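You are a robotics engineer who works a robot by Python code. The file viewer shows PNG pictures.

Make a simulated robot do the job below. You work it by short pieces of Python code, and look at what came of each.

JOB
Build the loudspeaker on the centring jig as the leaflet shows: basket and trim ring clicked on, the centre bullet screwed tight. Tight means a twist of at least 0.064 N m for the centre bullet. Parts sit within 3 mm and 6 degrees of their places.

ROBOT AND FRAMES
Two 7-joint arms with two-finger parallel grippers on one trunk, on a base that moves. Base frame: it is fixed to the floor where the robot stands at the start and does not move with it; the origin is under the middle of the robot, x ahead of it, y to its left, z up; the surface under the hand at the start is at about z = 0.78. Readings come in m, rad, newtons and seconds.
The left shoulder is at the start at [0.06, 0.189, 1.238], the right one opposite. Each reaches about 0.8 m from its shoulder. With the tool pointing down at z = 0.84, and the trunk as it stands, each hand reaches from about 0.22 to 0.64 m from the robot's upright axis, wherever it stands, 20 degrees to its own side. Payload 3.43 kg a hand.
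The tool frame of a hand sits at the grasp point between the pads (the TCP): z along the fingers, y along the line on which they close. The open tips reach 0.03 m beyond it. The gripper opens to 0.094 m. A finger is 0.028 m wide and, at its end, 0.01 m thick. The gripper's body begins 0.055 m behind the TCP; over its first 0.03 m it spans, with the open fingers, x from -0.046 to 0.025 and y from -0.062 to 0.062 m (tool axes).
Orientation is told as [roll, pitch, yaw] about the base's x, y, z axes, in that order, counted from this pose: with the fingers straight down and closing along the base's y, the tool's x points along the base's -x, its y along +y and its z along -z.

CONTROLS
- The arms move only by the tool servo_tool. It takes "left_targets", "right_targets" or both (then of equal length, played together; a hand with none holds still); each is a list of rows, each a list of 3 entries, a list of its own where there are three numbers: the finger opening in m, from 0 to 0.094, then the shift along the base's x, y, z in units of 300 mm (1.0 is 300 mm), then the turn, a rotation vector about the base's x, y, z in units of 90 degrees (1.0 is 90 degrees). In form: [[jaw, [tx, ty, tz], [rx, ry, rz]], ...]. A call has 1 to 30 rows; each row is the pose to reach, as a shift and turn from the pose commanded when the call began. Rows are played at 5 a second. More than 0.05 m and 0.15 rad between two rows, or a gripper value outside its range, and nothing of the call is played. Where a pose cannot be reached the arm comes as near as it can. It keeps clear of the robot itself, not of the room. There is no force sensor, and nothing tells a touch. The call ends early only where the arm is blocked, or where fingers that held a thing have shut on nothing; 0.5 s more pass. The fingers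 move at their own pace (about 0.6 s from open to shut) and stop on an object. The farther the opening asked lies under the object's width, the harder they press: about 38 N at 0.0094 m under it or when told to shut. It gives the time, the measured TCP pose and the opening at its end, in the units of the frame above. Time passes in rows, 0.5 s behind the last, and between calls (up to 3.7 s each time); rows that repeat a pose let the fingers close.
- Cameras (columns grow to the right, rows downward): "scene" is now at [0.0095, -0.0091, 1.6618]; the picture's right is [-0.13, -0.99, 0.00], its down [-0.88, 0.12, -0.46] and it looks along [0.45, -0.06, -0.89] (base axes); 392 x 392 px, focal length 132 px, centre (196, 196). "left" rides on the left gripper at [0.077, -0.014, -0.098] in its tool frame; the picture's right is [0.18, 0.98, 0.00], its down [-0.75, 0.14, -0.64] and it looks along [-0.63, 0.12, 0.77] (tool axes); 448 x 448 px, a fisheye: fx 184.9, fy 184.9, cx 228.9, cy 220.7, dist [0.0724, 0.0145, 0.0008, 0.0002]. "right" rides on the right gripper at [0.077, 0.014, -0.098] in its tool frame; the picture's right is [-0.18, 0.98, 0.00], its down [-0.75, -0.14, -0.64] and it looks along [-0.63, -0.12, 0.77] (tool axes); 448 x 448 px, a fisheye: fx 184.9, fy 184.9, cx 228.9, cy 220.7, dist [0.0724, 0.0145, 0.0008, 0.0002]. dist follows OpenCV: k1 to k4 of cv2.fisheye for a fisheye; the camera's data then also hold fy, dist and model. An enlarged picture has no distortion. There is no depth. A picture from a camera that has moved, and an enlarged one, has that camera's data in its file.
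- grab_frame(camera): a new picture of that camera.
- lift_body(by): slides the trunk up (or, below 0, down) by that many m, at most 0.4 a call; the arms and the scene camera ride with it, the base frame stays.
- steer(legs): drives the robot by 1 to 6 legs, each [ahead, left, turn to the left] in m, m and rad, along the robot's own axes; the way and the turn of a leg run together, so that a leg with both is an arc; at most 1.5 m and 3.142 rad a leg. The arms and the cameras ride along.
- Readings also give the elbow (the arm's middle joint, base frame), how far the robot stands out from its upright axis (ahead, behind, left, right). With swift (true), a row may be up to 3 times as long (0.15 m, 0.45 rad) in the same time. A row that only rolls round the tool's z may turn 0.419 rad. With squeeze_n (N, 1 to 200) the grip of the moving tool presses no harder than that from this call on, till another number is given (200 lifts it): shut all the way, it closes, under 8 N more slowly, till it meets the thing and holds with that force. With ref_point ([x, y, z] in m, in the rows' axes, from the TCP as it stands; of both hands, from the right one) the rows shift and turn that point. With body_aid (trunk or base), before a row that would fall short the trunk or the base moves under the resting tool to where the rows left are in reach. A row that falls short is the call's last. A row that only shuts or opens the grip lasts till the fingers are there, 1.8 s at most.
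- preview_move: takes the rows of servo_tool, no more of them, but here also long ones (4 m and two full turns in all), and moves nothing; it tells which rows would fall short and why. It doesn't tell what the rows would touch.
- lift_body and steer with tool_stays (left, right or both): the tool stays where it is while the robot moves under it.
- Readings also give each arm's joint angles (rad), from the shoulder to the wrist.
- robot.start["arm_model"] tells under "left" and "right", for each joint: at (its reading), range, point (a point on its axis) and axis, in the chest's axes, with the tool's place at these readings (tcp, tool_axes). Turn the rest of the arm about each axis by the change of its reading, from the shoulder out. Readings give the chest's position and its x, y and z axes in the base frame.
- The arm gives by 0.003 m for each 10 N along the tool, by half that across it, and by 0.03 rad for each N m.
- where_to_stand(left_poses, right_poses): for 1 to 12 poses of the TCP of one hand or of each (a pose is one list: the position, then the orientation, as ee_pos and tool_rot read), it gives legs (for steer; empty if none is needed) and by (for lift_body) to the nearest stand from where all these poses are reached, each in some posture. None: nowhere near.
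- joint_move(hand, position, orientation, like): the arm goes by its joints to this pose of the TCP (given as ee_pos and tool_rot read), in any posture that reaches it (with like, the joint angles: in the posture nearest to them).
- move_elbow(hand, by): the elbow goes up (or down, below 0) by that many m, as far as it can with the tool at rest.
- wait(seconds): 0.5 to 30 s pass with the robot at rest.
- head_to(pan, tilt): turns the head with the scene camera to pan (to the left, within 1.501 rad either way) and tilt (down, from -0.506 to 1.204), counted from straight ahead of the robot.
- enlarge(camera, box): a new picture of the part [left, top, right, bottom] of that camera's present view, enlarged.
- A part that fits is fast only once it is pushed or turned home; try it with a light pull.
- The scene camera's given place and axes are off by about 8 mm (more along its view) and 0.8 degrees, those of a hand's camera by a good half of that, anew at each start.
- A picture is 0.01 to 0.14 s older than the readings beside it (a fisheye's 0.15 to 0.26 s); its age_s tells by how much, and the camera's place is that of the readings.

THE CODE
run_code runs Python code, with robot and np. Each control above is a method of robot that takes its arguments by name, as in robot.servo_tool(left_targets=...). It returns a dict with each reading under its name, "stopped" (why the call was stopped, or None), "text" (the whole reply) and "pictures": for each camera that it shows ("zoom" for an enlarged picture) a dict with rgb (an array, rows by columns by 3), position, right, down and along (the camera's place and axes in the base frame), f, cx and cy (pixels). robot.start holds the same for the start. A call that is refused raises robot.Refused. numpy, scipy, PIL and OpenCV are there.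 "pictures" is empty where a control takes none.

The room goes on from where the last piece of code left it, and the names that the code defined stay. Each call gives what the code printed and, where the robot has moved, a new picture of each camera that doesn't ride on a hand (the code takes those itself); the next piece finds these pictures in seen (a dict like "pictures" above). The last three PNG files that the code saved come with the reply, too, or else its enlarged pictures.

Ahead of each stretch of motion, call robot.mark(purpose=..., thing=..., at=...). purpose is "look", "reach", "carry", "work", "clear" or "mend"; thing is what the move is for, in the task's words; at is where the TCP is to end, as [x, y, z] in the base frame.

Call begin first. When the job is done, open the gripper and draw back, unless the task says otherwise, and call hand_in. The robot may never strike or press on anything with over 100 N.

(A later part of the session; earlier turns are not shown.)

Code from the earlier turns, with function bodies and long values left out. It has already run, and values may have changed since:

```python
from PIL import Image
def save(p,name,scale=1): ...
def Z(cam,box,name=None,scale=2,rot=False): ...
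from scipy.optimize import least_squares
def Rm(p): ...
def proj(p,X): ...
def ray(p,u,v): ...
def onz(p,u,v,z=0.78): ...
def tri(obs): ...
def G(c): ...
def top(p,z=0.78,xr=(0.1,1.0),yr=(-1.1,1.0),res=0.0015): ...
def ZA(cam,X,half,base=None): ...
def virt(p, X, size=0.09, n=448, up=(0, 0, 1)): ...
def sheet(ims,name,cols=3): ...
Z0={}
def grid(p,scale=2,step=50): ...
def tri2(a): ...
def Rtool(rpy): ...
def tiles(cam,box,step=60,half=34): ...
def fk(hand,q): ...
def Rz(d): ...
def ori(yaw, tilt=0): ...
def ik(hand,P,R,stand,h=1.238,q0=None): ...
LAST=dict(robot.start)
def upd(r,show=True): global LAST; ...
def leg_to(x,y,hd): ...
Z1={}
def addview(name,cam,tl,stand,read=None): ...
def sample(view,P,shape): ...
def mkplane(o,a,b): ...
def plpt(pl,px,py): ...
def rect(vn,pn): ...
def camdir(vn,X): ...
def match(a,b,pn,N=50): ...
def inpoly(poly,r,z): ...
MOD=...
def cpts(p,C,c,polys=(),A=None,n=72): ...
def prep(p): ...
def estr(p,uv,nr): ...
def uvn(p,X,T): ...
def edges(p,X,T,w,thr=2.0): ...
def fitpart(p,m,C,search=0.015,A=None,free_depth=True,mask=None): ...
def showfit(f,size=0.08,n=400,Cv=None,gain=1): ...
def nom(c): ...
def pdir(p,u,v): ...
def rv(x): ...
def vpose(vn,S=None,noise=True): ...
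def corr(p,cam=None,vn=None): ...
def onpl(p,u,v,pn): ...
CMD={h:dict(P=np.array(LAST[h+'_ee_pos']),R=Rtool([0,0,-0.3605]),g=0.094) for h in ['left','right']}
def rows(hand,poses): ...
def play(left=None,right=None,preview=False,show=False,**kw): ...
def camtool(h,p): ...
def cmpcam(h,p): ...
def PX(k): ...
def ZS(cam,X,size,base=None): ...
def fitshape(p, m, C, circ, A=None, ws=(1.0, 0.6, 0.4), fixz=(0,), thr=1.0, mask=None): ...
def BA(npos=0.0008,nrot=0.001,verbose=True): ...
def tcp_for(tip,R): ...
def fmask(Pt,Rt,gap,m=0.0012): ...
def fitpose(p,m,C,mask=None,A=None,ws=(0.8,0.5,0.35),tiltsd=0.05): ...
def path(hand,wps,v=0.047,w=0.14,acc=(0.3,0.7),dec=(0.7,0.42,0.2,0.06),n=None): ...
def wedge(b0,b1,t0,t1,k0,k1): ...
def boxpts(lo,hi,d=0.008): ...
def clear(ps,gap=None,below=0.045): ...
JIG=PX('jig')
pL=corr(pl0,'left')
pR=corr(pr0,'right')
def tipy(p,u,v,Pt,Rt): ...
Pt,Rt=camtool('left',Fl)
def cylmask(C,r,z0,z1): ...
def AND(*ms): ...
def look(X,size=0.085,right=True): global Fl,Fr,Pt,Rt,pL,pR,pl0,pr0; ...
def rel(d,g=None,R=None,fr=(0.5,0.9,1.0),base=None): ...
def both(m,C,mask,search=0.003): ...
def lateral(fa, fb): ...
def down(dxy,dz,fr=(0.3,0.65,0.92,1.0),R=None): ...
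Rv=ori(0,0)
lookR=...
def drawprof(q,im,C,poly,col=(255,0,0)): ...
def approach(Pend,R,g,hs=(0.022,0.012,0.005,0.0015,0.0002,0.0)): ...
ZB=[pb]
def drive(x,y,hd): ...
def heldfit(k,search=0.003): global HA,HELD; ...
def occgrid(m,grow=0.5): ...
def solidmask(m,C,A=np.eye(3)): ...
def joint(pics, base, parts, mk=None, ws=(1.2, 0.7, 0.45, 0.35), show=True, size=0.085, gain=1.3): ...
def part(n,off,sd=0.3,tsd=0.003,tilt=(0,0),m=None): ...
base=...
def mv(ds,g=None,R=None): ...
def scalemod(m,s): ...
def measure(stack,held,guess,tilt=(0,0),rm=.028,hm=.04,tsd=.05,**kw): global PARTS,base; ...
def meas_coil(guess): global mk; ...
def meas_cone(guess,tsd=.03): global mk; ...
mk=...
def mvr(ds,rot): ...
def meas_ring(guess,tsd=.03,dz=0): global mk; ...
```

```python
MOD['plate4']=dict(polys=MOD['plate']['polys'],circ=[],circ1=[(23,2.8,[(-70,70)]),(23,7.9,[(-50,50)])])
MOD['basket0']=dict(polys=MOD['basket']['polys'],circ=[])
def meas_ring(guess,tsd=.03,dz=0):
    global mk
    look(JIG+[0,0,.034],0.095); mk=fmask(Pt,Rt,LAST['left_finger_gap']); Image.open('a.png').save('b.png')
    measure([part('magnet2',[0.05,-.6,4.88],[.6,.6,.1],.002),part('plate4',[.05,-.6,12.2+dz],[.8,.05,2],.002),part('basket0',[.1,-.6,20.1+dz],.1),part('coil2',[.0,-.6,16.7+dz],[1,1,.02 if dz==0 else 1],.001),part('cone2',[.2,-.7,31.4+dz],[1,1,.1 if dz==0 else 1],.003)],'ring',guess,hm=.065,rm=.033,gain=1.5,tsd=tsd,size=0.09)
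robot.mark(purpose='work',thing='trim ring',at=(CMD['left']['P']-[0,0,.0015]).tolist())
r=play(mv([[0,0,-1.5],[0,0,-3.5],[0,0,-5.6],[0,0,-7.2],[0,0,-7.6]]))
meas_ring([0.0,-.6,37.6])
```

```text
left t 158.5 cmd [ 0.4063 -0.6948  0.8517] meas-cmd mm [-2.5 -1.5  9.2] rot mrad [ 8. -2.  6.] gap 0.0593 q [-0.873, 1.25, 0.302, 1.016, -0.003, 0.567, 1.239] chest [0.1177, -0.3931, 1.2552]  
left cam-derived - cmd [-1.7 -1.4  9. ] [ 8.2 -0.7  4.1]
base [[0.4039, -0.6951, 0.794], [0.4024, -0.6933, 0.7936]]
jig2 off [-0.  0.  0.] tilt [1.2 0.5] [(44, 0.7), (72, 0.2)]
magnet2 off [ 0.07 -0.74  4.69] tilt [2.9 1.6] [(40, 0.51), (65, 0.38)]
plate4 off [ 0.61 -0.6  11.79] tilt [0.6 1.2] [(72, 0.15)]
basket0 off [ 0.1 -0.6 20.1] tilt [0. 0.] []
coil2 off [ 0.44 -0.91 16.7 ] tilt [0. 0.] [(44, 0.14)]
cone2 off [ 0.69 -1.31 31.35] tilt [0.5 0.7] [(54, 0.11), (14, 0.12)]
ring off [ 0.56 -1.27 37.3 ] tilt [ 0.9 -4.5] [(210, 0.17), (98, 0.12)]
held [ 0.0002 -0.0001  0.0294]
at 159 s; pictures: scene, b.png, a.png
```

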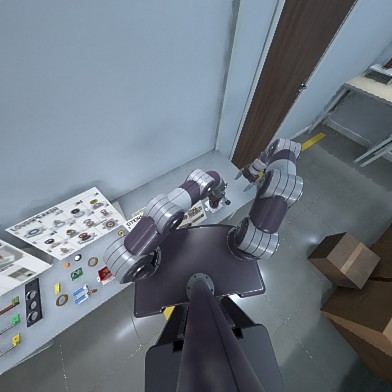

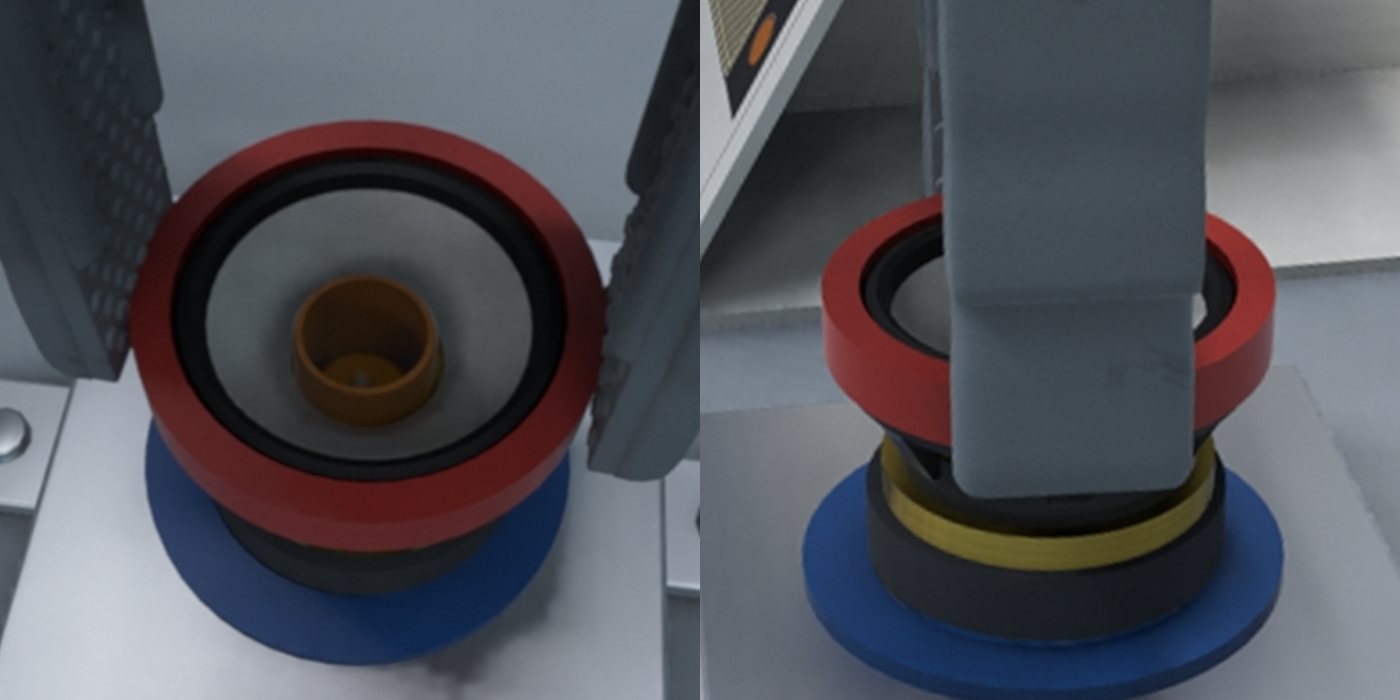

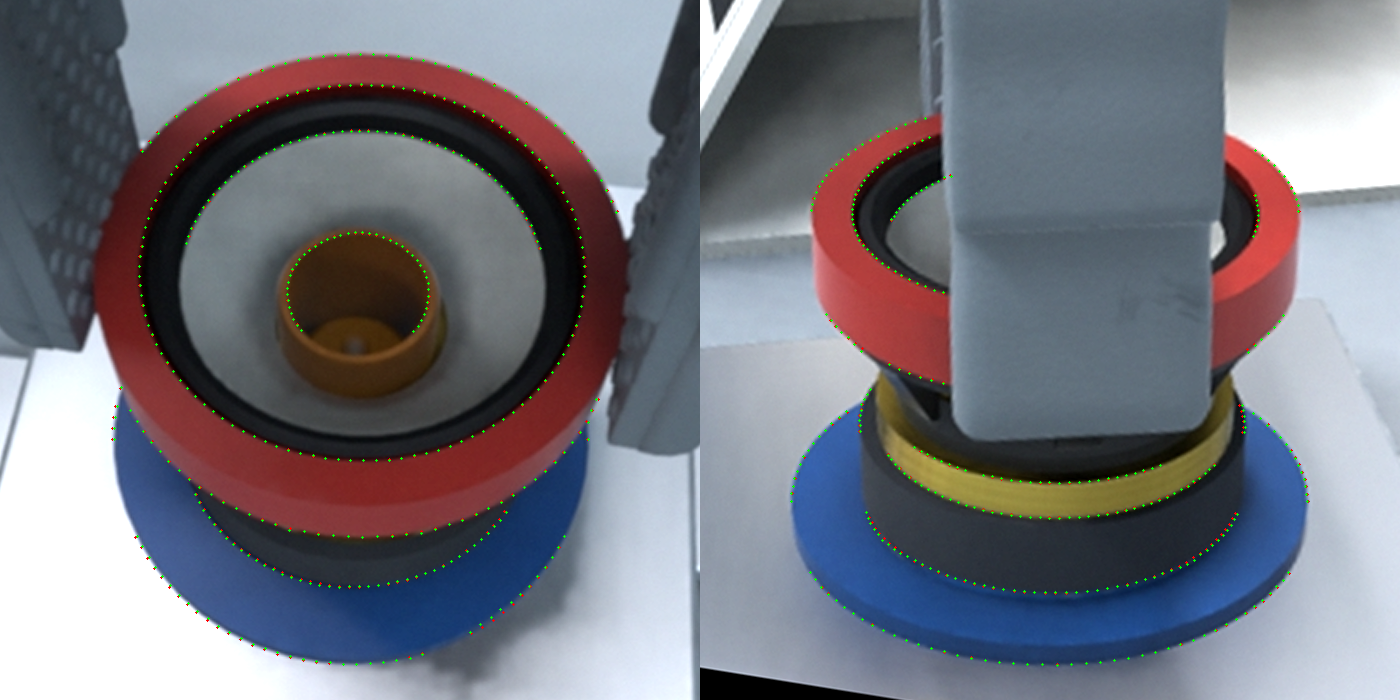

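```python
r=play(mv([[0,0,2.5],[-.1,.3,5.3],[-.3,.6,7.0],[-.3,.7,7.6],[-.3,.7,7.7]]))
meas_ring([0.0,-.5,38.8],dz=1.4)
```

```text
left t 159.7 cmd [ 0.406  -0.6941  0.8594] meas-cmd mm [-3.1 -1.4  1.8] rot mrad [ 7. -1.  6.] gap 0.0593 q [-0.874, 1.23, 0.312, 1.035, -0.005, 0.553, 1.241] chest [0.1199, -0.3947, 1.2559]  
left cam-derived - cmd [-2.1 -1.2  1. ] [ 6.9 -1.2  3.8]
base [[0.4039, -0.6949, 0.7936], [0.4029, -0.6942, 0.7937]]
jig2 off [0. 0. 0.] tilt [-0.   0.8] [(44, 0.47), (72, 0.16)]
magnet2 off [-0.01 -0.75  4.8 ] tilt [0.8 1.9] [(38, 0.48), (64, 0.35)]
plate4 off [-0.18 -0.6  12.24] tilt [0.2 1.2] [(75, 0.13)]
basket0 off [ 0.1 -0.6 21.5] tilt [ 0. -0.] []
coil2 off [-0.18 -0.29 16.61] tilt [0.  0.1] [(44, 0.13)]
cone2 off [ 0.01 -0.71 31.38] tilt [0.2 0.8] [(54, 0.1), (12, 0.13)]
ring off [-0.17 -0.64 37.39] tilt [-0.6 -3.2] [(209, 0.16), (106, 0.11)]
held [ 0.0002 -0.0001  0.0294]
at 160 s; pictures: scene, b.png, a.png
```

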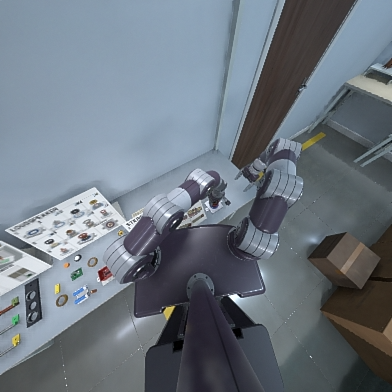

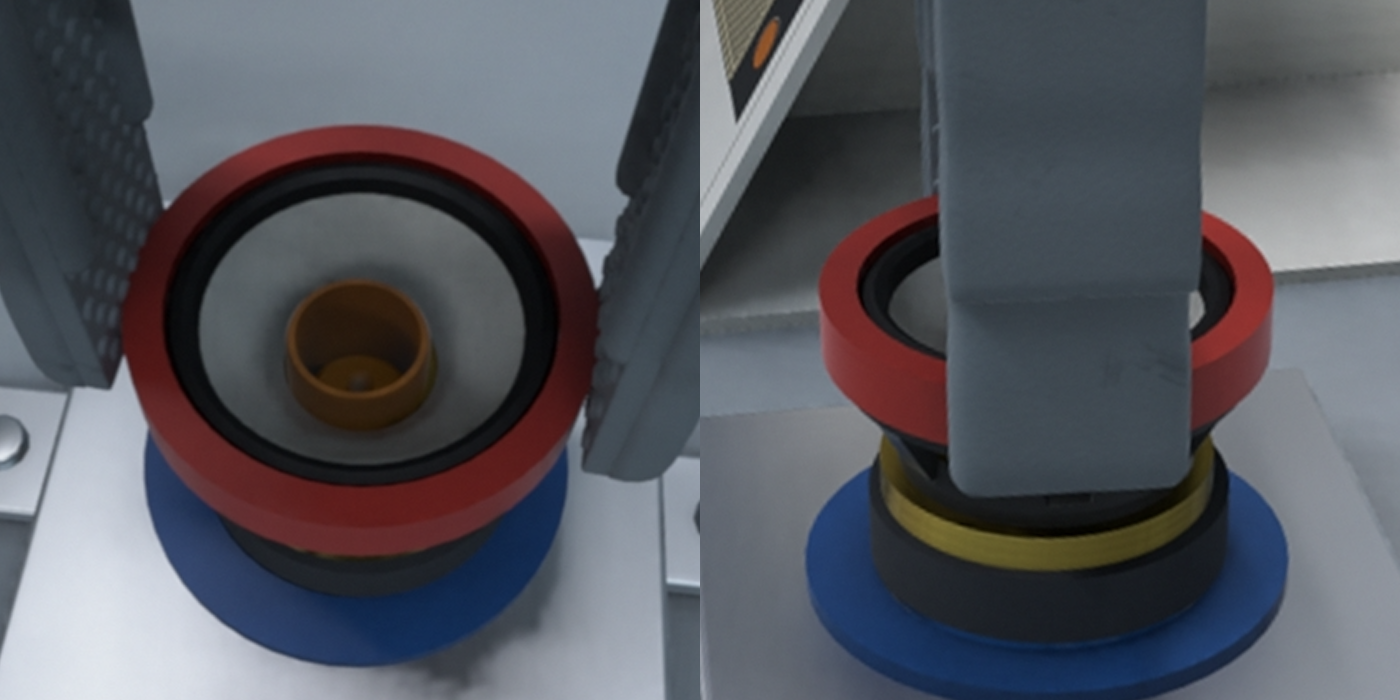

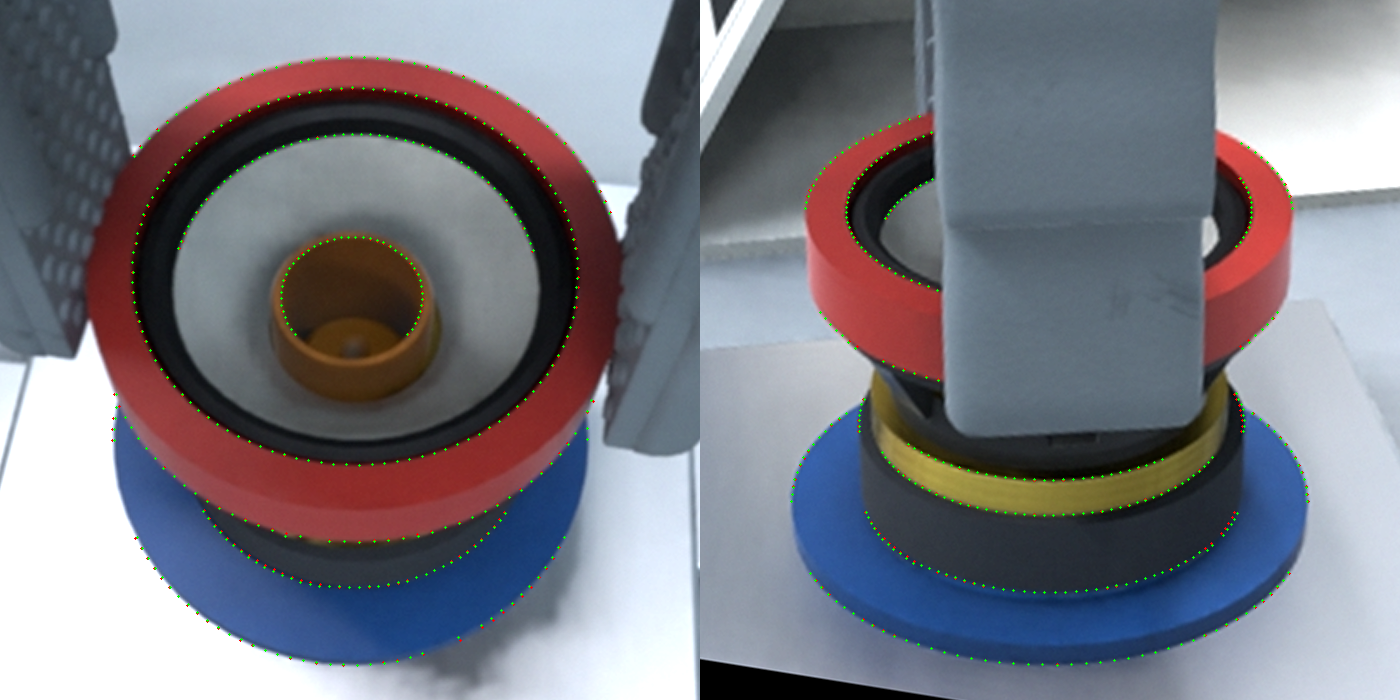

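```python
r=play(mv([[0,.1,.9],[0,.2,1.5],[0,.2,1.6]]))
meas_ring([-0.1,-.4,38.8],dz=1.4)
```

```text
left t 160.5 cmd [ 0.406  -0.6939  0.861 ] meas-cmd mm [-2.7 -0.8  3.4] rot mrad [ 7. -1.  6.] gap 0.0593 q [-0.873, 1.223, 0.314, 1.04, -0.005, 0.552, 1.239] chest [0.1198, -0.3945, 1.256]  
left cam-derived - cmd [-2.1  0.3  3. ] [ 5.9 -2.1  3.9]
base [[0.4034, -0.6936, 0.7952], [0.4029, -0.6945, 0.7938]]
jig2 off [-0.  0.  0.] tilt [-0.1  1.2] [(45, 0.57), (72, 0.16)]
magnet2 off [-0.   -0.57  4.81] tilt [1.1 2.5] [(42, 0.25), (64, 0.29)]
plate4 off [ 0.34 -0.61 14.36] tilt [0.1 2.1] [(80, 0.31)]
basket0 off [ 0.1 -0.6 21.5] tilt [-0. -0.] []
coil2 off [ 0.42 -0.06 18.44] tilt [0.  0.1] [(44, 0.07)]
cone2 off [ 0.51 -0.37 33.33] tilt [0.6 0.6] [(54, 0.1), (12, 0.08)]
ring off [ 0.34 -0.3  39.37] tilt [-0.5 -2.9] [(202, 0.15), (110, 0.15)]
held [ 0.0002 -0.0001  0.0294]
at 161 s; pictures: scene, b.png, a.png
```

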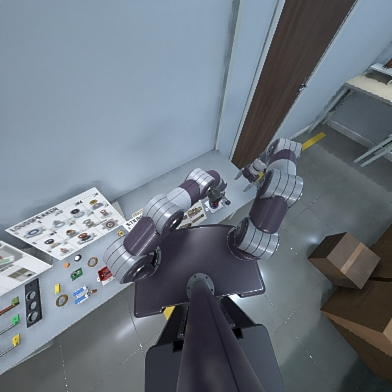

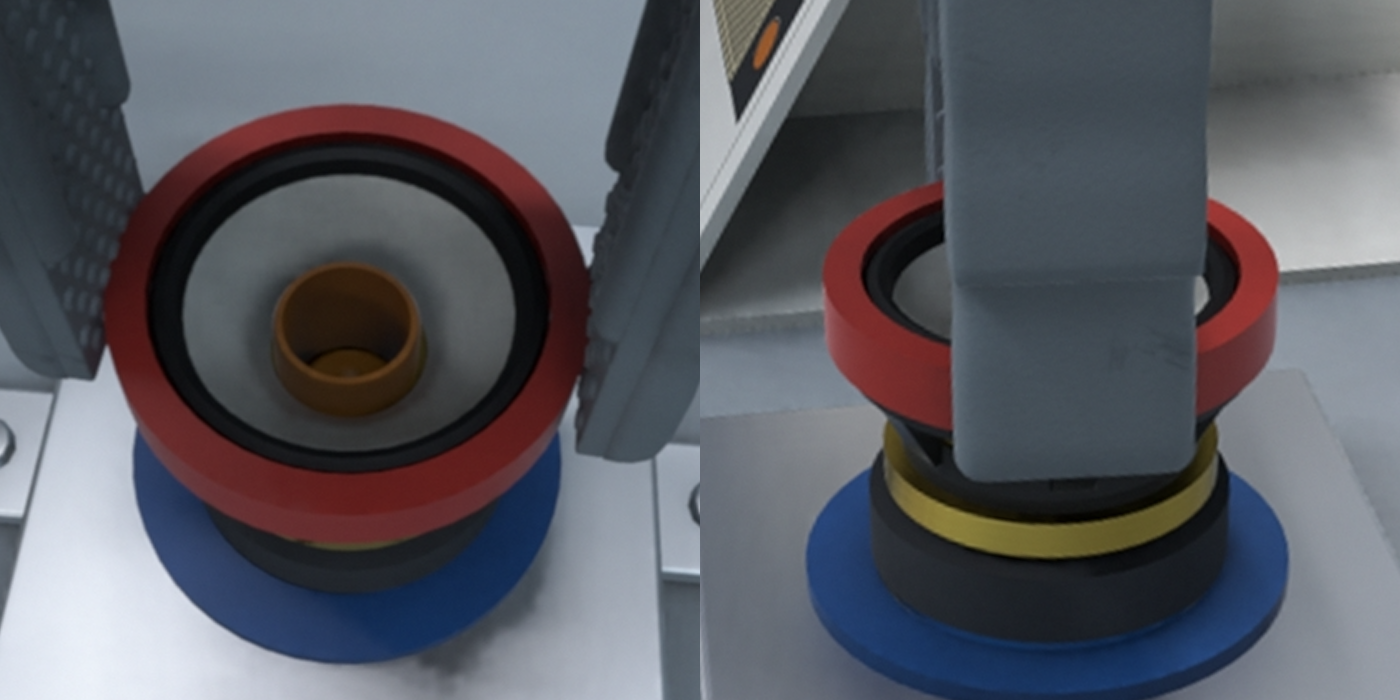

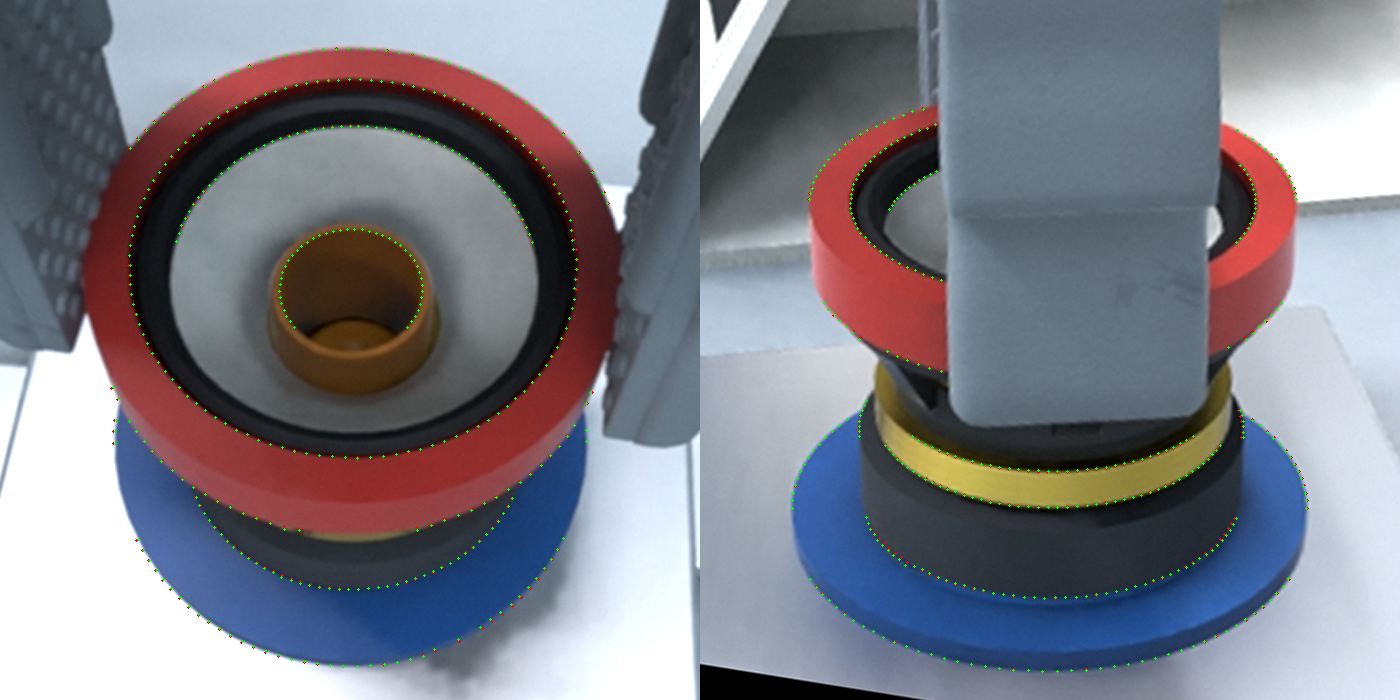

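```python
r=play(mv([[-.1,0,-1.0],[-.15,0,-2.0],[-.15,0,-2.4]]))
robot.mark(purpose='clear',thing='trim ring',at=CMD['left']['P'].tolist())
r=play(mv([[0,0,0]],g=0.073))
meas_ring([0,-.4,37.4]); Image.open('a.png').save('c.png')
BU=np.array([0.2875,0.156,0.7808])
def silpts(p,C,r,h,c,A=np.eye(3)):
    o=A.T@(p['position']-C)*1000; a0=np.arctan2(o[1],o[0]); rho=np.hypot(o[0],o[1]); L=[];N=[]
    for a in np.radians(np.arange(-80,81,8))+a0: L.append([r*np.cos(a),r*np.sin(a),0]); N.append([np.cos(a),np.sin(a),0])
    nb=len(L); da=np.arccos(r/rho)
    for s in (1,-1):
        for z in np.linspace(1,h,20): a=a0+s*da; L.append([r*np.cos(a),r*np.sin(a),z]); N.append([np.cos(a),np.sin(a),0])
    S=np.array([r,r,c]); q=(o-[0,0,h])/S; D=np.linalg.norm(q); u=q/D; e1=np.cross(u,[0,0,1.]); e1/=np.linalg.norm(e1); e2=np.cross(e1,u)
    for a in np.radians(np.arange(5,176,6)): n=u/D+np.sqrt(1-1/D**2)*(np.cos(a)*e1+np.sin(a)*e2); L.append(n*S+[0,0,h]); N.append(n/S)
    L=np.array(L);N=np.array(N); T=np.cross(N,o-L); T[:nb]=np.cross([0,0,1],N[:nb]); T/=np.linalg.norm(T,axis=1,keepdims=True)
    return L@A.T/1000,T@A.T
def fitbul(p,C,sh=(7.8,28.5,7.8),free='shape',mask=None,search=0.005):
    C=np.array(C,float); sh=np.array(sh,float); d=C-p['position']; e1=np.cross(d,[0,0,1.]); e1/=np.linalg.norm(e1); ppm=np.linalg.norm(proj(p,C+e1*.001)-proj(p,C))
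    L,T=silpts(p,C,*sh); k=np.ones(len(L),bool) if mask is None else mask(p,C+L)
    if search:
        _,nr=uvn(p,C+L[k],T[k]); g_=np.arange(-search,search,0.0003); O=np.array([[a,b,0] for a in g_ for b in g_]); uv=proj(p,(C+O[:,None]+L[k][None]).reshape(-1,3)).reshape(len(O),-1,2); C=C+O[np.sqrt(np.minimum(estr(p,uv,nr[None]),12)).sum(1).argmax()]
    for w in (1.5,1,.6,.4):
        L,T=silpts(p,C,*sh); k=np.ones(len(L),bool) if mask is None else mask(p,C+L); e,nr,ok=edges(p,C+L,T,max(2.5,w*ppm),1.2); ok&=k
        un=(lambda x:(C+np.r_[x[:2],0]*.001,sh+x[2:])) if free=='shape' else (lambda x:(C+x[:3]*.001,sh))
        r=least_squares(lambda x:np.r_[((proj(p,un(x)[0]+silpts(p,un(x)[0],*un(x)[1])[0])-e)*nr).sum(1)[ok],x*.05],np.zeros(5),loss='soft_l1',f_scale=.3); C,sh=un(r.x)
    return dict(p=p,C=C,sh=sh,L=L[k],e=e[ok],res=r.fun)
ims=[]
for p_ in ZB+[corr(Z0['right','bullet'],vn='r0'),corr(Z1['scene','bullet'],vn='s1')]:
    f=fitbul(p_,BU); print(f['C'],f['sh'],np.median(abs(f['res']))); ims.append(showfit(f,0.05,350,f['C']+[0,0,.017]))
sheet(ims,'b.png',4)
```

```text
left t 161.4 cmd [ 0.4058 -0.6939  0.8586] meas-cmd mm [-2.  -1.6  3.6] rot mrad [ 7. -1.  6.] gap 0.0593 q [-0.874, 1.234, 0.312, 1.031, -0.005, 0.553, 1.241] chest [0.1199, -0.3945, 1.256]  
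left t 162.0 cmd [ 0.4058 -0.6939  0.8586] meas-cmd mm [-2.  -1.5  1.6] rot mrad [2. 4. 6.] gap 0.0733 q [-0.871, 1.232, 0.314, 1.033, 0.007, 0.546, 1.227] chest [0.1198, -0.3945, 1.256]  
left cam-derived - cmd [-1.5 -0.9  2.8] [1.5 2.  4.4]
base [[0.4041, -0.6938, 0.7943], [0.4029, -0.6943, 0.7936]]
jig2 off [-0.  0.  0.] tilt [0.  0.7] [(43, 0.59), (72, 0.18)]
magnet2 off [ 0.01 -0.53  4.8 ] tilt [1.4 1.9] [(39, 0.26), (64, 0.24)]
plate4 off [ 0.27 -0.6  12.15] tilt [0.5 0.2] [(47, 0.07)]
basket0 off [ 0.1 -0.6 20.1] tilt [-0. -0.] []
coil2 off [ 0.23 -0.51 16.7 ] tilt [0.  0.1] [(44, 0.09)]
cone2 off [ 0.45 -0.8  31.38] tilt [0.4 1. ] [(54, 0.11), (14, 0.15)]
ring off [ 0.25 -0.73 37.41] tilt [-1.2 -3.2] [(225, 0.16), (98, 0.14)]
held [0.     0.0006 0.0297]
[0.2867 0.1559 0.7808] [ 7.6978 27.7847  9.6835] 0.2682222840958062
[0.2874 0.1567 0.7808] [ 7.6396 28.5     7.8   ] 0.19599373542551166
[0.2892 0.1586 0.7808] [ 7.5836 28.5644  7.7889] 0.1798335897853985
[0.2888 0.1585 0.7808] [ 7.4798 28.054   9.3036] 0.11835640322343713
at 162 s; pictures: scene, a.png, c.png, b.png
```

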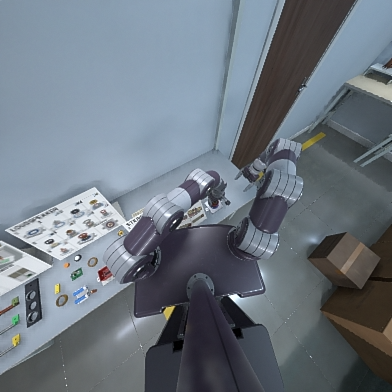

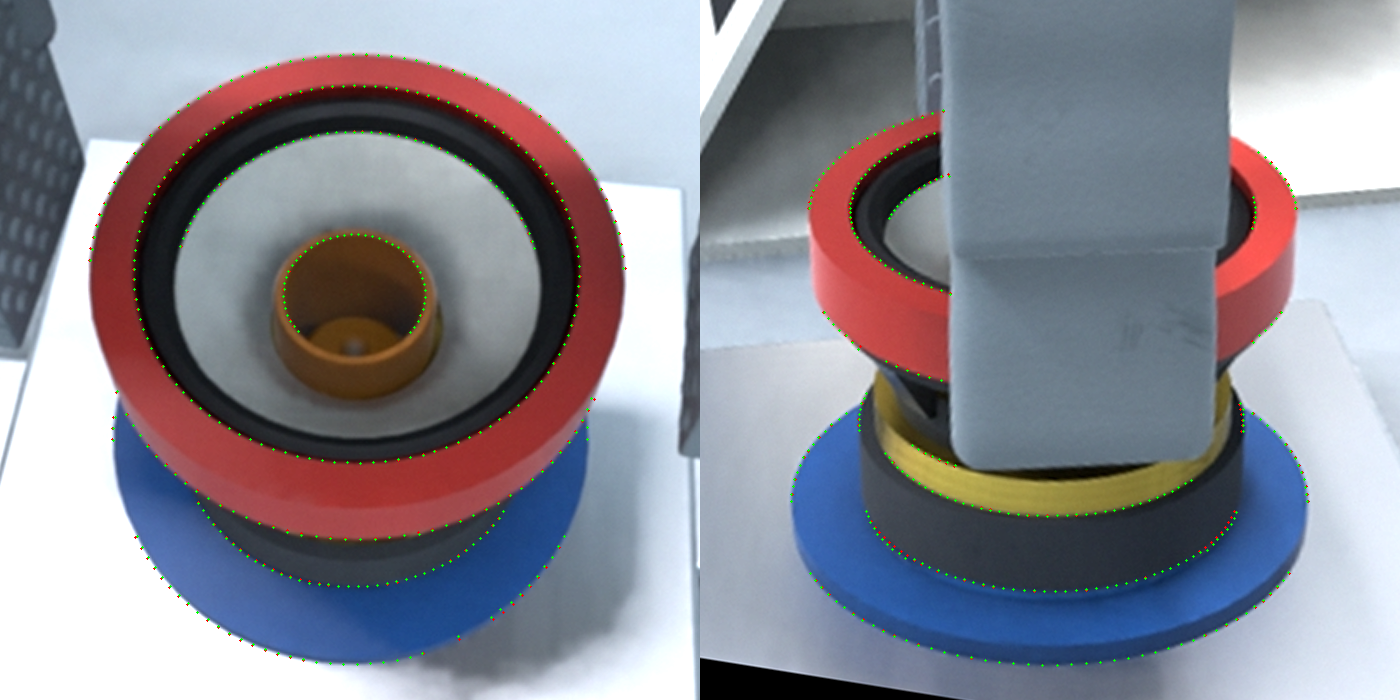

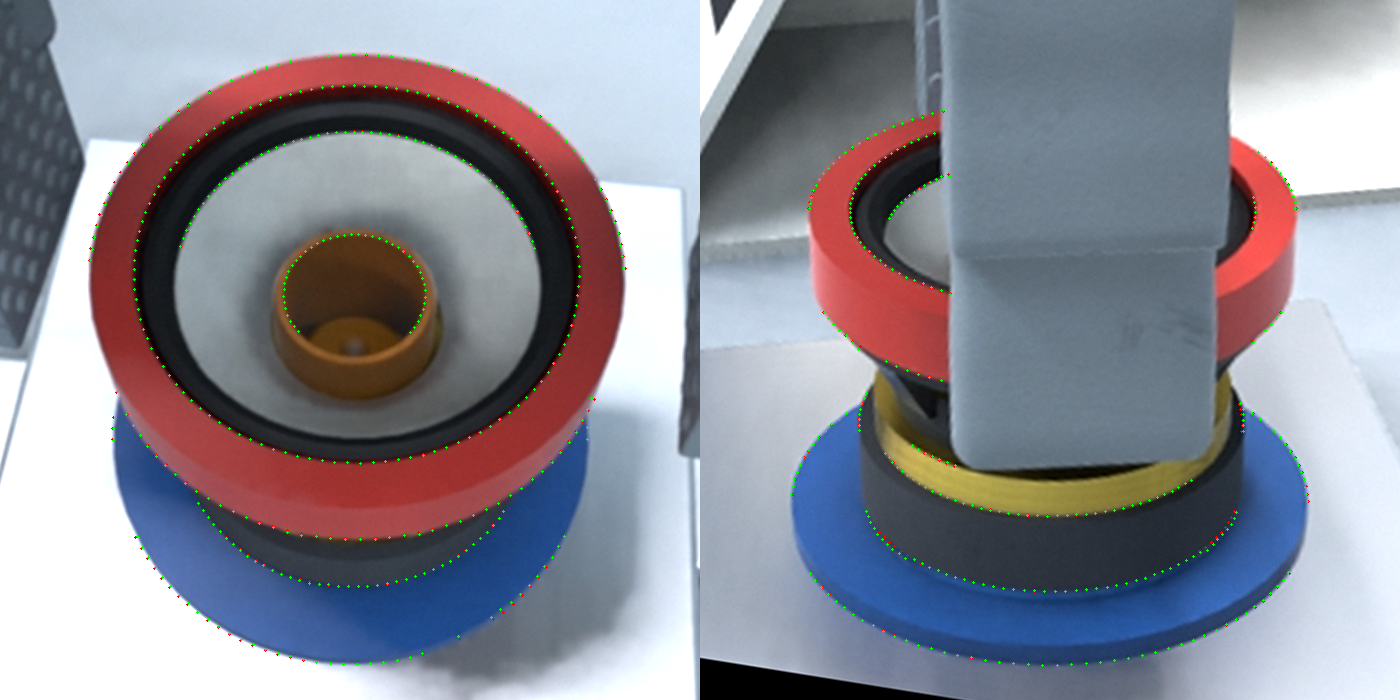

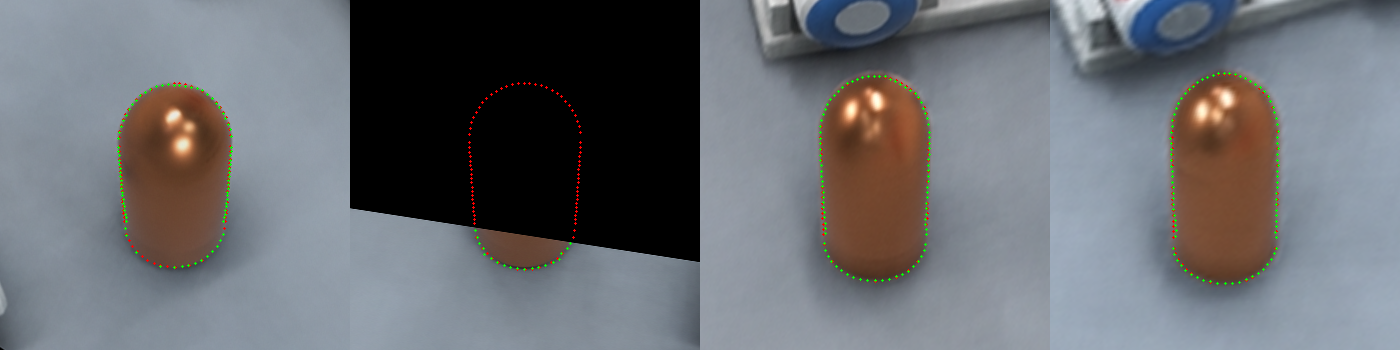

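```python
JC=np.array([0.4058,-0.6940,0.7914]); OFF=np.array([0.0035,0.001,-0.002])
ps=path('left',[([0.405,-0.692,0.96],Rv,.073),([0.42,-0.61,1.095],Rv,.062),([0.48,-0.38,1.125],Rv,.045),([0.47,-0.14,1.12],Rv,.033),([0.36,0.08,1.02],Rv,.030),(BU+OFF+[.005,-.006,0.135],Rv,.030),(BU+OFF+[0,0,0.076],Rv,.030)],v=0.049,dec=(0.7,0.42,0.2,0.06,0.01))
clear(ps,below=0)
r=play(ps,preview=True)
if 'every row' in r['text']:
    robot.mark(purpose='reach',thing='centre bullet',at=(BU+[0,0,0.0505]).tolist())
    r=play(ps)
    look(BU+[0,0,.02],0.07,right=False); mk=fmask(Pt,Rt,LAST['left_finger_gap'])
    fb=fitbul(pL,BU,(7.7,28,9.5),mask=mk); print(fb['C'],fb['sh'],'rel',fb['C']-Pt,np.median(abs(fb['res'])))
    im=lookR(JIG+[0,0,.025]); REF0=pR; sheet([showfit(fb,0.07,700,fb['C']+[0,0,.02]),im],'a.png',2)
```

```text
30 rows; clearance mm [ 41  42  45  49  48  49  51  42  39  40  43  45  45  44  43  41  39  58
  93 132 152 179 211 241 265 272 268 264 262 262]
every row is in reach
left t 168.9 cmd [0.291  0.157  0.8548] meas-cmd mm [-3.3 -0.5  3.2] rot mrad [ 3. -6.  6.] gap 0.0293 q [1.812, 0.965, 0.576, 1.335, 0.024, 0.262, -1.471] chest [0.1187, -0.3904, 1.2562]  
left cam-derived - cmd [-2.9  0.9  4.3] [ 3.3 -4.9  7.5]
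[0.2884 0.1557 0.7808] [ 7.7482 27.8697  9.9427] rel [ 0.0003 -0.0022 -0.0783] 0.2495221251268303
at 169 s; pictures: scene, a.png
```

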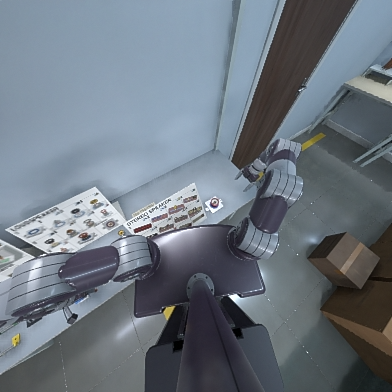

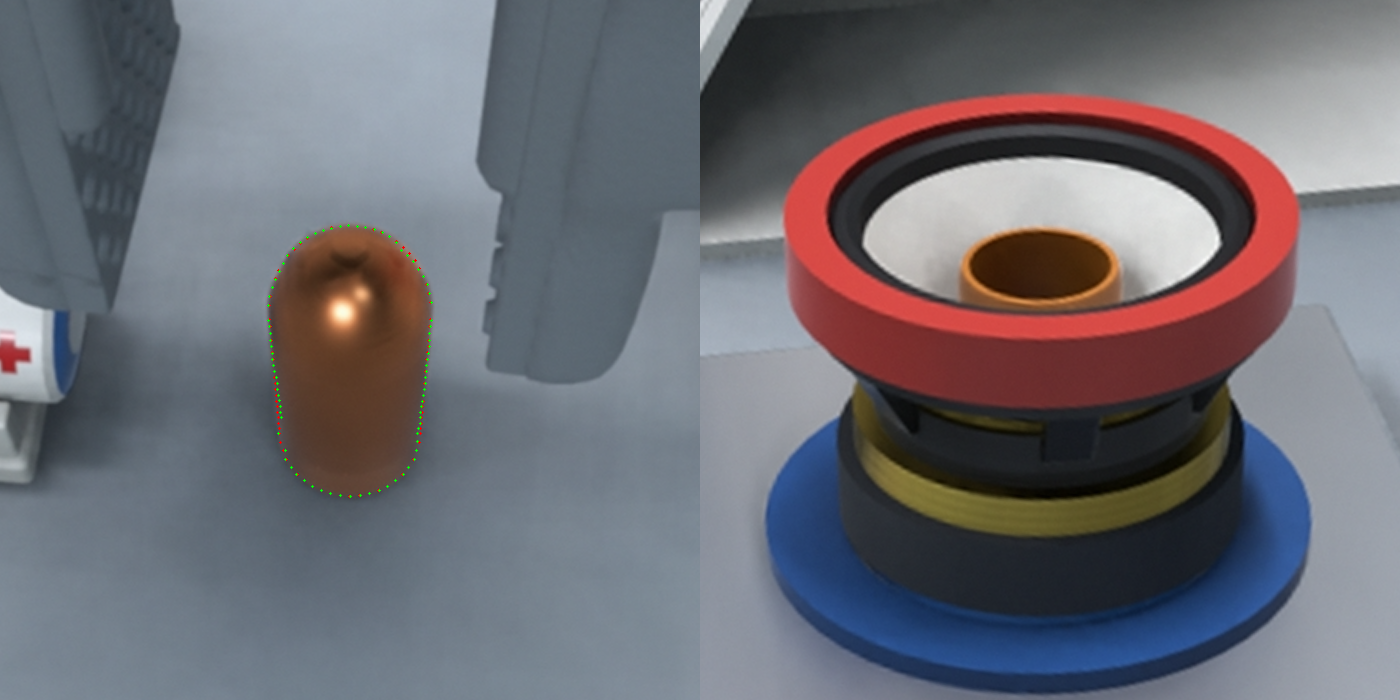

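```python
c=CMD['left']; ps=[(c['P']+np.array(d)*.001,c['R'],gg) for d,gg in (([.3,-1.2,-4],.03),([.5,-1.9,-13],.03),([.5,-2.0,-22],.026),([.5,-2.0,-25.8],.023),([.5,-2.0,-26.5],.023),([.5,-2.0,-26.5],0.0))]
r=play(ps)
look(BU+[0,0,.02],0.07,right=False); mk=fmask(Pt,Rt,LAST['left_finger_gap'],0.0004)
BSH=(7.75,27.9,9.9)
fb=fitbul(pL,BU,BSH,free='pos',mask=mk); HELD=Rt.T@(fb['C']-Pt); print(fb['C'],'held',HELD,np.median(abs(fb['res'])))
sheet([showfit(fb,0.06,700,fb['C']+[0,0,.02])],'a.png',1)
```

```text
left t 170.5 cmd [0.2915 0.155  0.8283] meas-cmd mm [-2.3 -1.3  3. ] rot mrad [ 0. -5.  8.] gap 0.0139 q [1.805, 1.051, 0.576, 1.274, 0.019, 0.241, -1.457] chest [0.1186, -0.3908, 1.2562]  
left cam-derived - cmd [-2.6 -0.1  3.3] [ 0.7 -2.7  5.5]
[0.286  0.1542 0.7822] held [ 0.0031 -0.0007  0.0494] 0.662182997332324
at 171 s; pictures: scene, a.png
```

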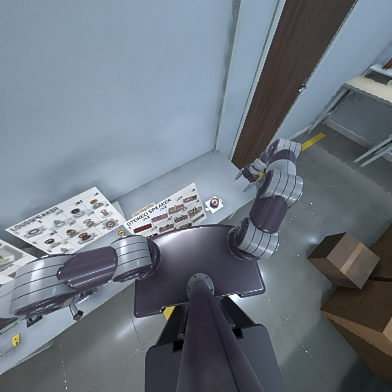

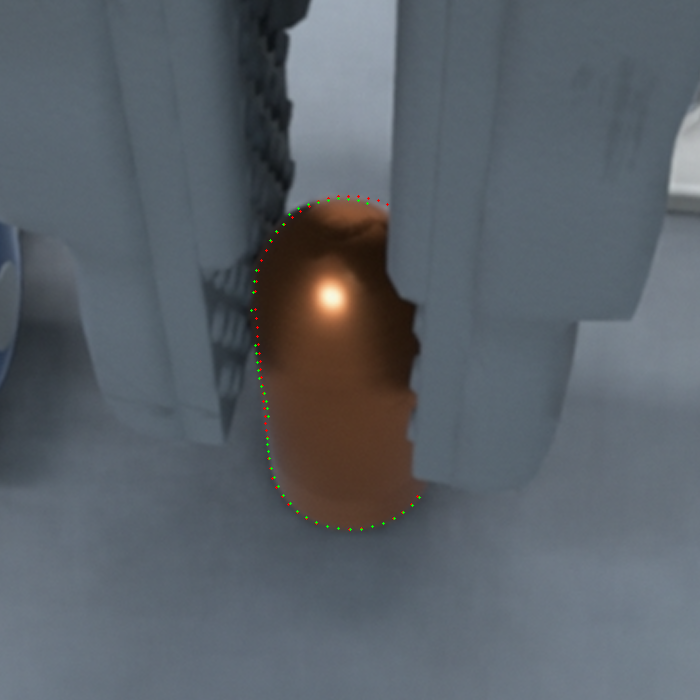

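```python
HELD=np.array([0.0015,-0.0002,0.0505])
g=0.0; Pj=JC+[0.0002,-0.0005,0.048]-Rv@HELD
c=CMD['left']['P']
ps=path('left',[(c+[.003,-.004,.07],Rv,g),([0.36,0.07,1.03],Rv,g),([0.465,-0.13,1.135],Rv,g),([0.475,-0.38,1.14],Rv,g),([0.42,-0.61,1.115],Rv,g),(Pj+[0,0.003,0.10],Rv,g),(Pj+[0,0,0.024],Rv,g)],v=0.0495,acc=(0.2,0.6),dec=(0.6,))+approach(Pj,Rv,g,(0.009,0.002,0))
clear(ps,0.016,0.051)
robot.mark(purpose='carry',thing='centre bullet',at=(Pj-[0,0,.023]).tolist())
r=play(ps)
look(JIG+[0,0,.036],0.10); mk=fmask(Pt,Rt,LAST['left_finger_gap'],0.0006)
```

```text
30 rows; clearance mm [248 249 252 255 229 199 171 150 120  83  49  35  36  37  38  39  39  38
  34  31  33  40  43  55  55  48  47  46  46  45]
left t 177.4 cmd [ 0.4075 -0.6943  0.8899] meas-cmd mm [-3.2  0.6  1. ] rot mrad [ 0. -5.  8.] gap 0.0139 q [-0.871, 1.126, 0.365, 1.058, -0.007, 0.59, 1.241] chest [0.1188, -0.3951, 1.2542]  
left cam-derived - cmd [-2.7  1.4  1.1] [-0.1 -2.6  7.7]
at 177 s; pictures: scene, a.png
```

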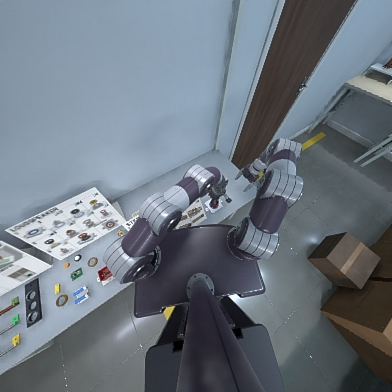

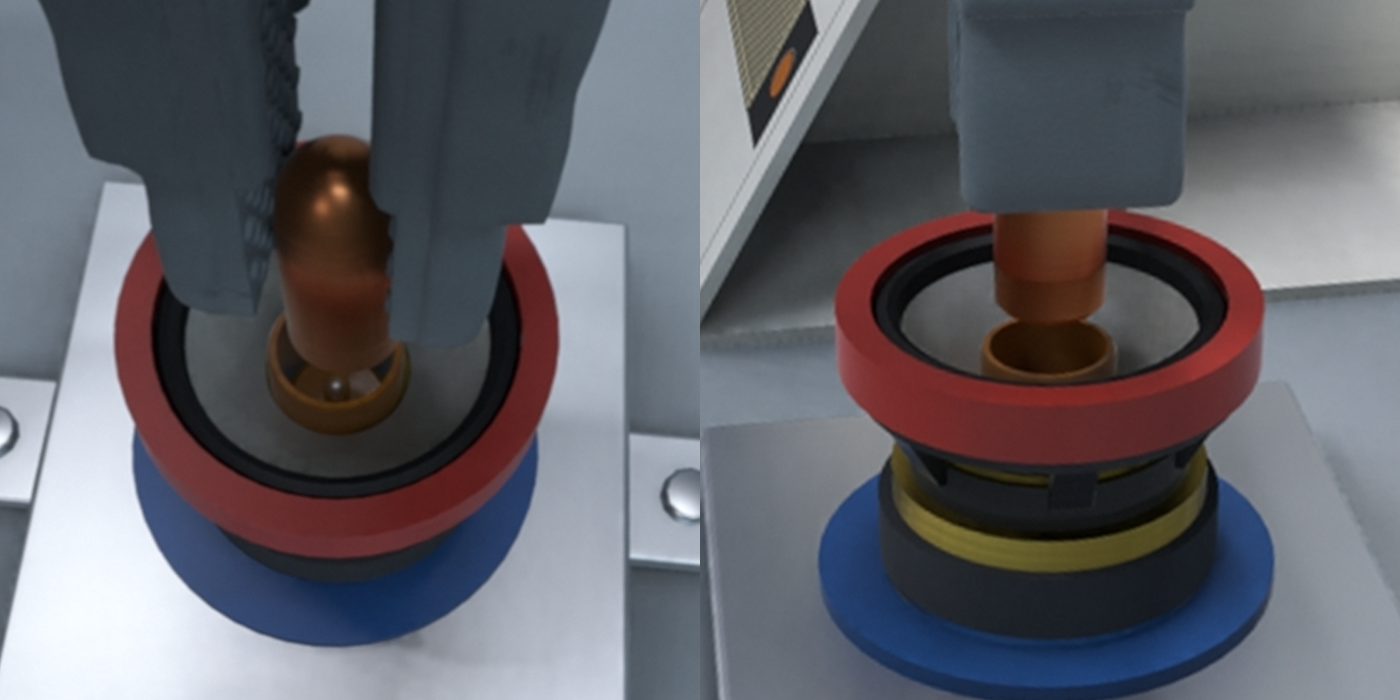

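```python
MOD['bul0']=dict(polys=[[(-1,0),(7.65,0),(7.65,28),(6.6,33),(3.8,36.6),(-1,37.8)]],circ=[])
BSH=(7.62,27.9,9.7)
def meas_bul(guess,tilt=(0,0),free_tilt=True,relook=True,coil=True,dz=0,zsd=None):
    global mk,base,PARTS,BO,BT
    if relook: look(JIG+[0,0,.036],0.10); Image.open('a.png').save('b.png')
    mk=fmask(Pt,Rt,LAST['left_finger_gap'],0.0008)
    m0=AND(mk,cylmask(JIG,.033,.02,.05),cylmask(JIG,.026,.004,.02),cylmask(JIG,.01,.02,.09))
    fr=both(MOD['ring'],JIG+[0,0,.037],AND(mk,cylmask(JIG,.01,.02,.09)),0.005); b0=[f['C']-np.array([.25,-.7,37.4])*.001 for f in fr]
    P_=[part('jig2',[0,0,0],.01,.002),part('magnet2',[0.0,-.55,4.83],[.6,.6,.3],.005),part('plate4',[.25,-.6,12.15],[.8,.05,1],.005),part('basket0',[.2,-.6,20.1],.1),part('bul0',guess,.1),part('coil2',[.2,-.5,16.7],[1,1,.02],.001,m=None if coil else dict(polys=MOD['coil']['polys'],circ=[])),part('cone2',[.4,-.8,31.4],[1,1,.1],.003),part('ring',[.25,-.7,37.4],[1,1,.3],.02)]
    base,PARTS=joint([pL,pR],b0,P_,mk,ws=(1.5,1.1,.7,.45,.35),show=False)
    sol=[q for q in PARTS if q['n'] in('coil2','cone2','ring')]
    # put the finger mask into each picture's own frame
    BO=np.array(guess,float); BT=np.array(tilt,float); Af=lambda t:rv([-t[1],t[0],0])
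    for w in (1.5,1,.7,.45,.35):
        ob=[]
        for i,p in enumerate((pL,pR)):
            C=base[i]+BO*.001; L,T=silpts(p,C,*BSH,A=Af(BT)); d=C-p['position']; e1=np.cross(d,[0,0,1.]); e1/=np.linalg.norm(e1); ppm=np.linalg.norm(proj(p,C+e1*.001)-proj(p,C))
            k=AND(fmask(Pt+base[i]-base[0],Rt,LAST['left_finger_gap'],0.0008),*[solidmask(q['m'],base[i]+q['off']) for q in sol])(p,C+L)&((BO[2]+L[:,2]*1000)>39.5)
            e,nr,ok=edges(p,C+L,T,max(2.2,w*ppm),1.5); ob.append((i,p,L[ok&k],e[ok&k],nr[ok&k]))
        def F(x,det=False):
            o=[((proj(p,base[i]+(BO+x[:3])*.001+L@Af(x[3:]*.01).T)-e)*nr).sum(1) if len(L) else np.zeros(0) for i,p,L,e,nr in ob]
            return o if det else np.concatenate(o+[np.tile(np.r_[(BO+x[:3]-guess)/5,(BT+x[3:]*.01-tilt)/(.05 if free_tilt else .001)]*.1,25)])
        r=least_squares(F,np.zeros(5),loss='soft_l1',f_scale=.3); det=F(r.x,True); BO=BO+r.x[:3]; BT=BT+r.x[3:]*.01
    print('BULLET',BO.round(2),'tilt',(BT*1000).round(1),[(len(d),round(float(np.median(abs(d))),2)) for d in det if len(d)],'held',Rt.T@(base[0]+BO*.001-Pt),'TIPS',((Pt+Rt@[0,0,.03]-base[0])*1000).round(2))
    sheet([showfit(dict(p=p,C=base[i]+BO*.001,L=L if len(L) else np.zeros((1,3)),e=e),0.07,700,base[i]+[0,0,.045],1.4) for i,p,L,e,nr in ob],'a.png',2)
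meas_bul([0.2,-.6,47.5],relook=False)
```

```text
base [[0.4026, -0.6918, 0.7932], [0.4028, -0.6936, 0.7932]]
jig2 off [-0.  0.  0.] tilt [0.9 1.8] [(46, 0.23), (72, 0.11)]
magnet2 off [ 0.06 -0.54  4.7 ] tilt [3.7 7.3] [(31, 0.21), (64, 0.18)]
plate4 off [ 0.3  -0.6  12.08] tilt [0.7 4.6] [(80, 0.08)]
basket0 off [ 0.2 -0.6 20.1] tilt [-0. -0.] []
bul0 off [ 0.2 -0.6 47.5] tilt [0. 0.] []
coil2 off [ 0.37 -0.41 16.7 ] tilt [0. 0.] [(15, 0.05)]
cone2 off [ 0.3  -1.23 31.39] tilt [ 0.7 -0.4] [(38, 0.06)]
ring off [ 0.3  -0.66 37.29] tilt [ 2.3 -2.2] [(123, 0.12), (192, 0.18)]
BULLET [ 0.2  -1.64 46.6 ] tilt [22.5 14.8] [(37, 0.31), (35, 0.41)] held [ 0.0022 -0.0005  0.0512] TIPS [ 2.32 -1.15 67.83]
at 177 s; pictures: a.png
```

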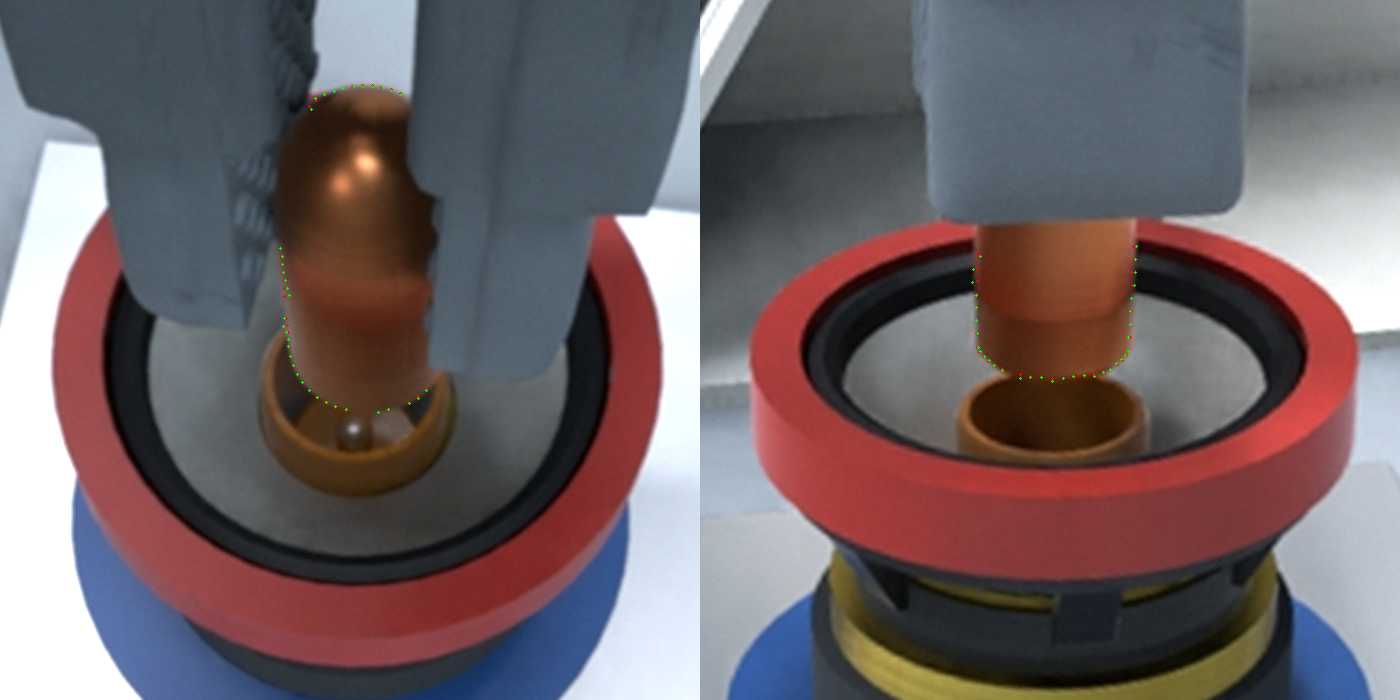

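```python
HELD=np.array([0.0021,-0.0005,0.0512])
r=play(mvr([[0,.4,-1.2],[0,.7,-3.4],[0,.7,-5.5],[0,.7,-6.0],[0,.7,-6.05]],[10,-12,0]))
BT0=np.array([.006,.005])
meas_bul([0.2,-.6,40.6],BT0,False)
```

```text
left t 178.5 cmd [ 0.4069 -0.6941  0.8839] meas-cmd mm [-1.9 -0.9  2.5] rot mrad [ 1.  -5.   7.1] gap 0.0139 q [-0.88, 1.147, 0.358, 1.04, -0.035, 0.599, 1.274] chest [0.1188, -0.3951, 1.2542]  
left cam-derived - cmd [-2.5 -1.   1.7] [ 0.9 -4.4  6.5]
base [[0.4037, -0.6946, 0.7917], [0.4029, -0.6936, 0.7931]]
jig2 off [-0.  0.  0.] tilt [0.9 1.5] [(46, 0.26), (72, 0.14)]
magnet2 off [ 0.04 -0.52  4.67] tilt [3.7 7.6] [(34, 0.18), (64, 0.19)]
plate4 off [ 0.3  -0.6  12.08] tilt [0.6 4.3] [(80, 0.09)]
basket0 off [ 0.2 -0.6 20.1] tilt [-0.  0.] []
bul0 off [ 0.2 -0.6 40.6] tilt [-0.  0.] []
coil2 off [ 0.34 -0.45 16.7 ] tilt [0. 0.] [(9, 0.04)]
cone2 off [ 0.29 -1.24 31.39] tilt [0.8 0.1] [(33, 0.06)]
ring off [ 0.29 -0.72 37.32] tilt [ 1.8 -2.6] [(121, 0.12), (173, 0.2)]
BULLET [-0.53 -0.48 42.23] tilt [5.9 4.9] [(32, 0.54), (34, 0.32)] held [ 0.0021 -0.0005  0.0516] TIPS [ 1.21 -0.18 63.83]
at 179 s; pictures: scene, b.png, a.png
```

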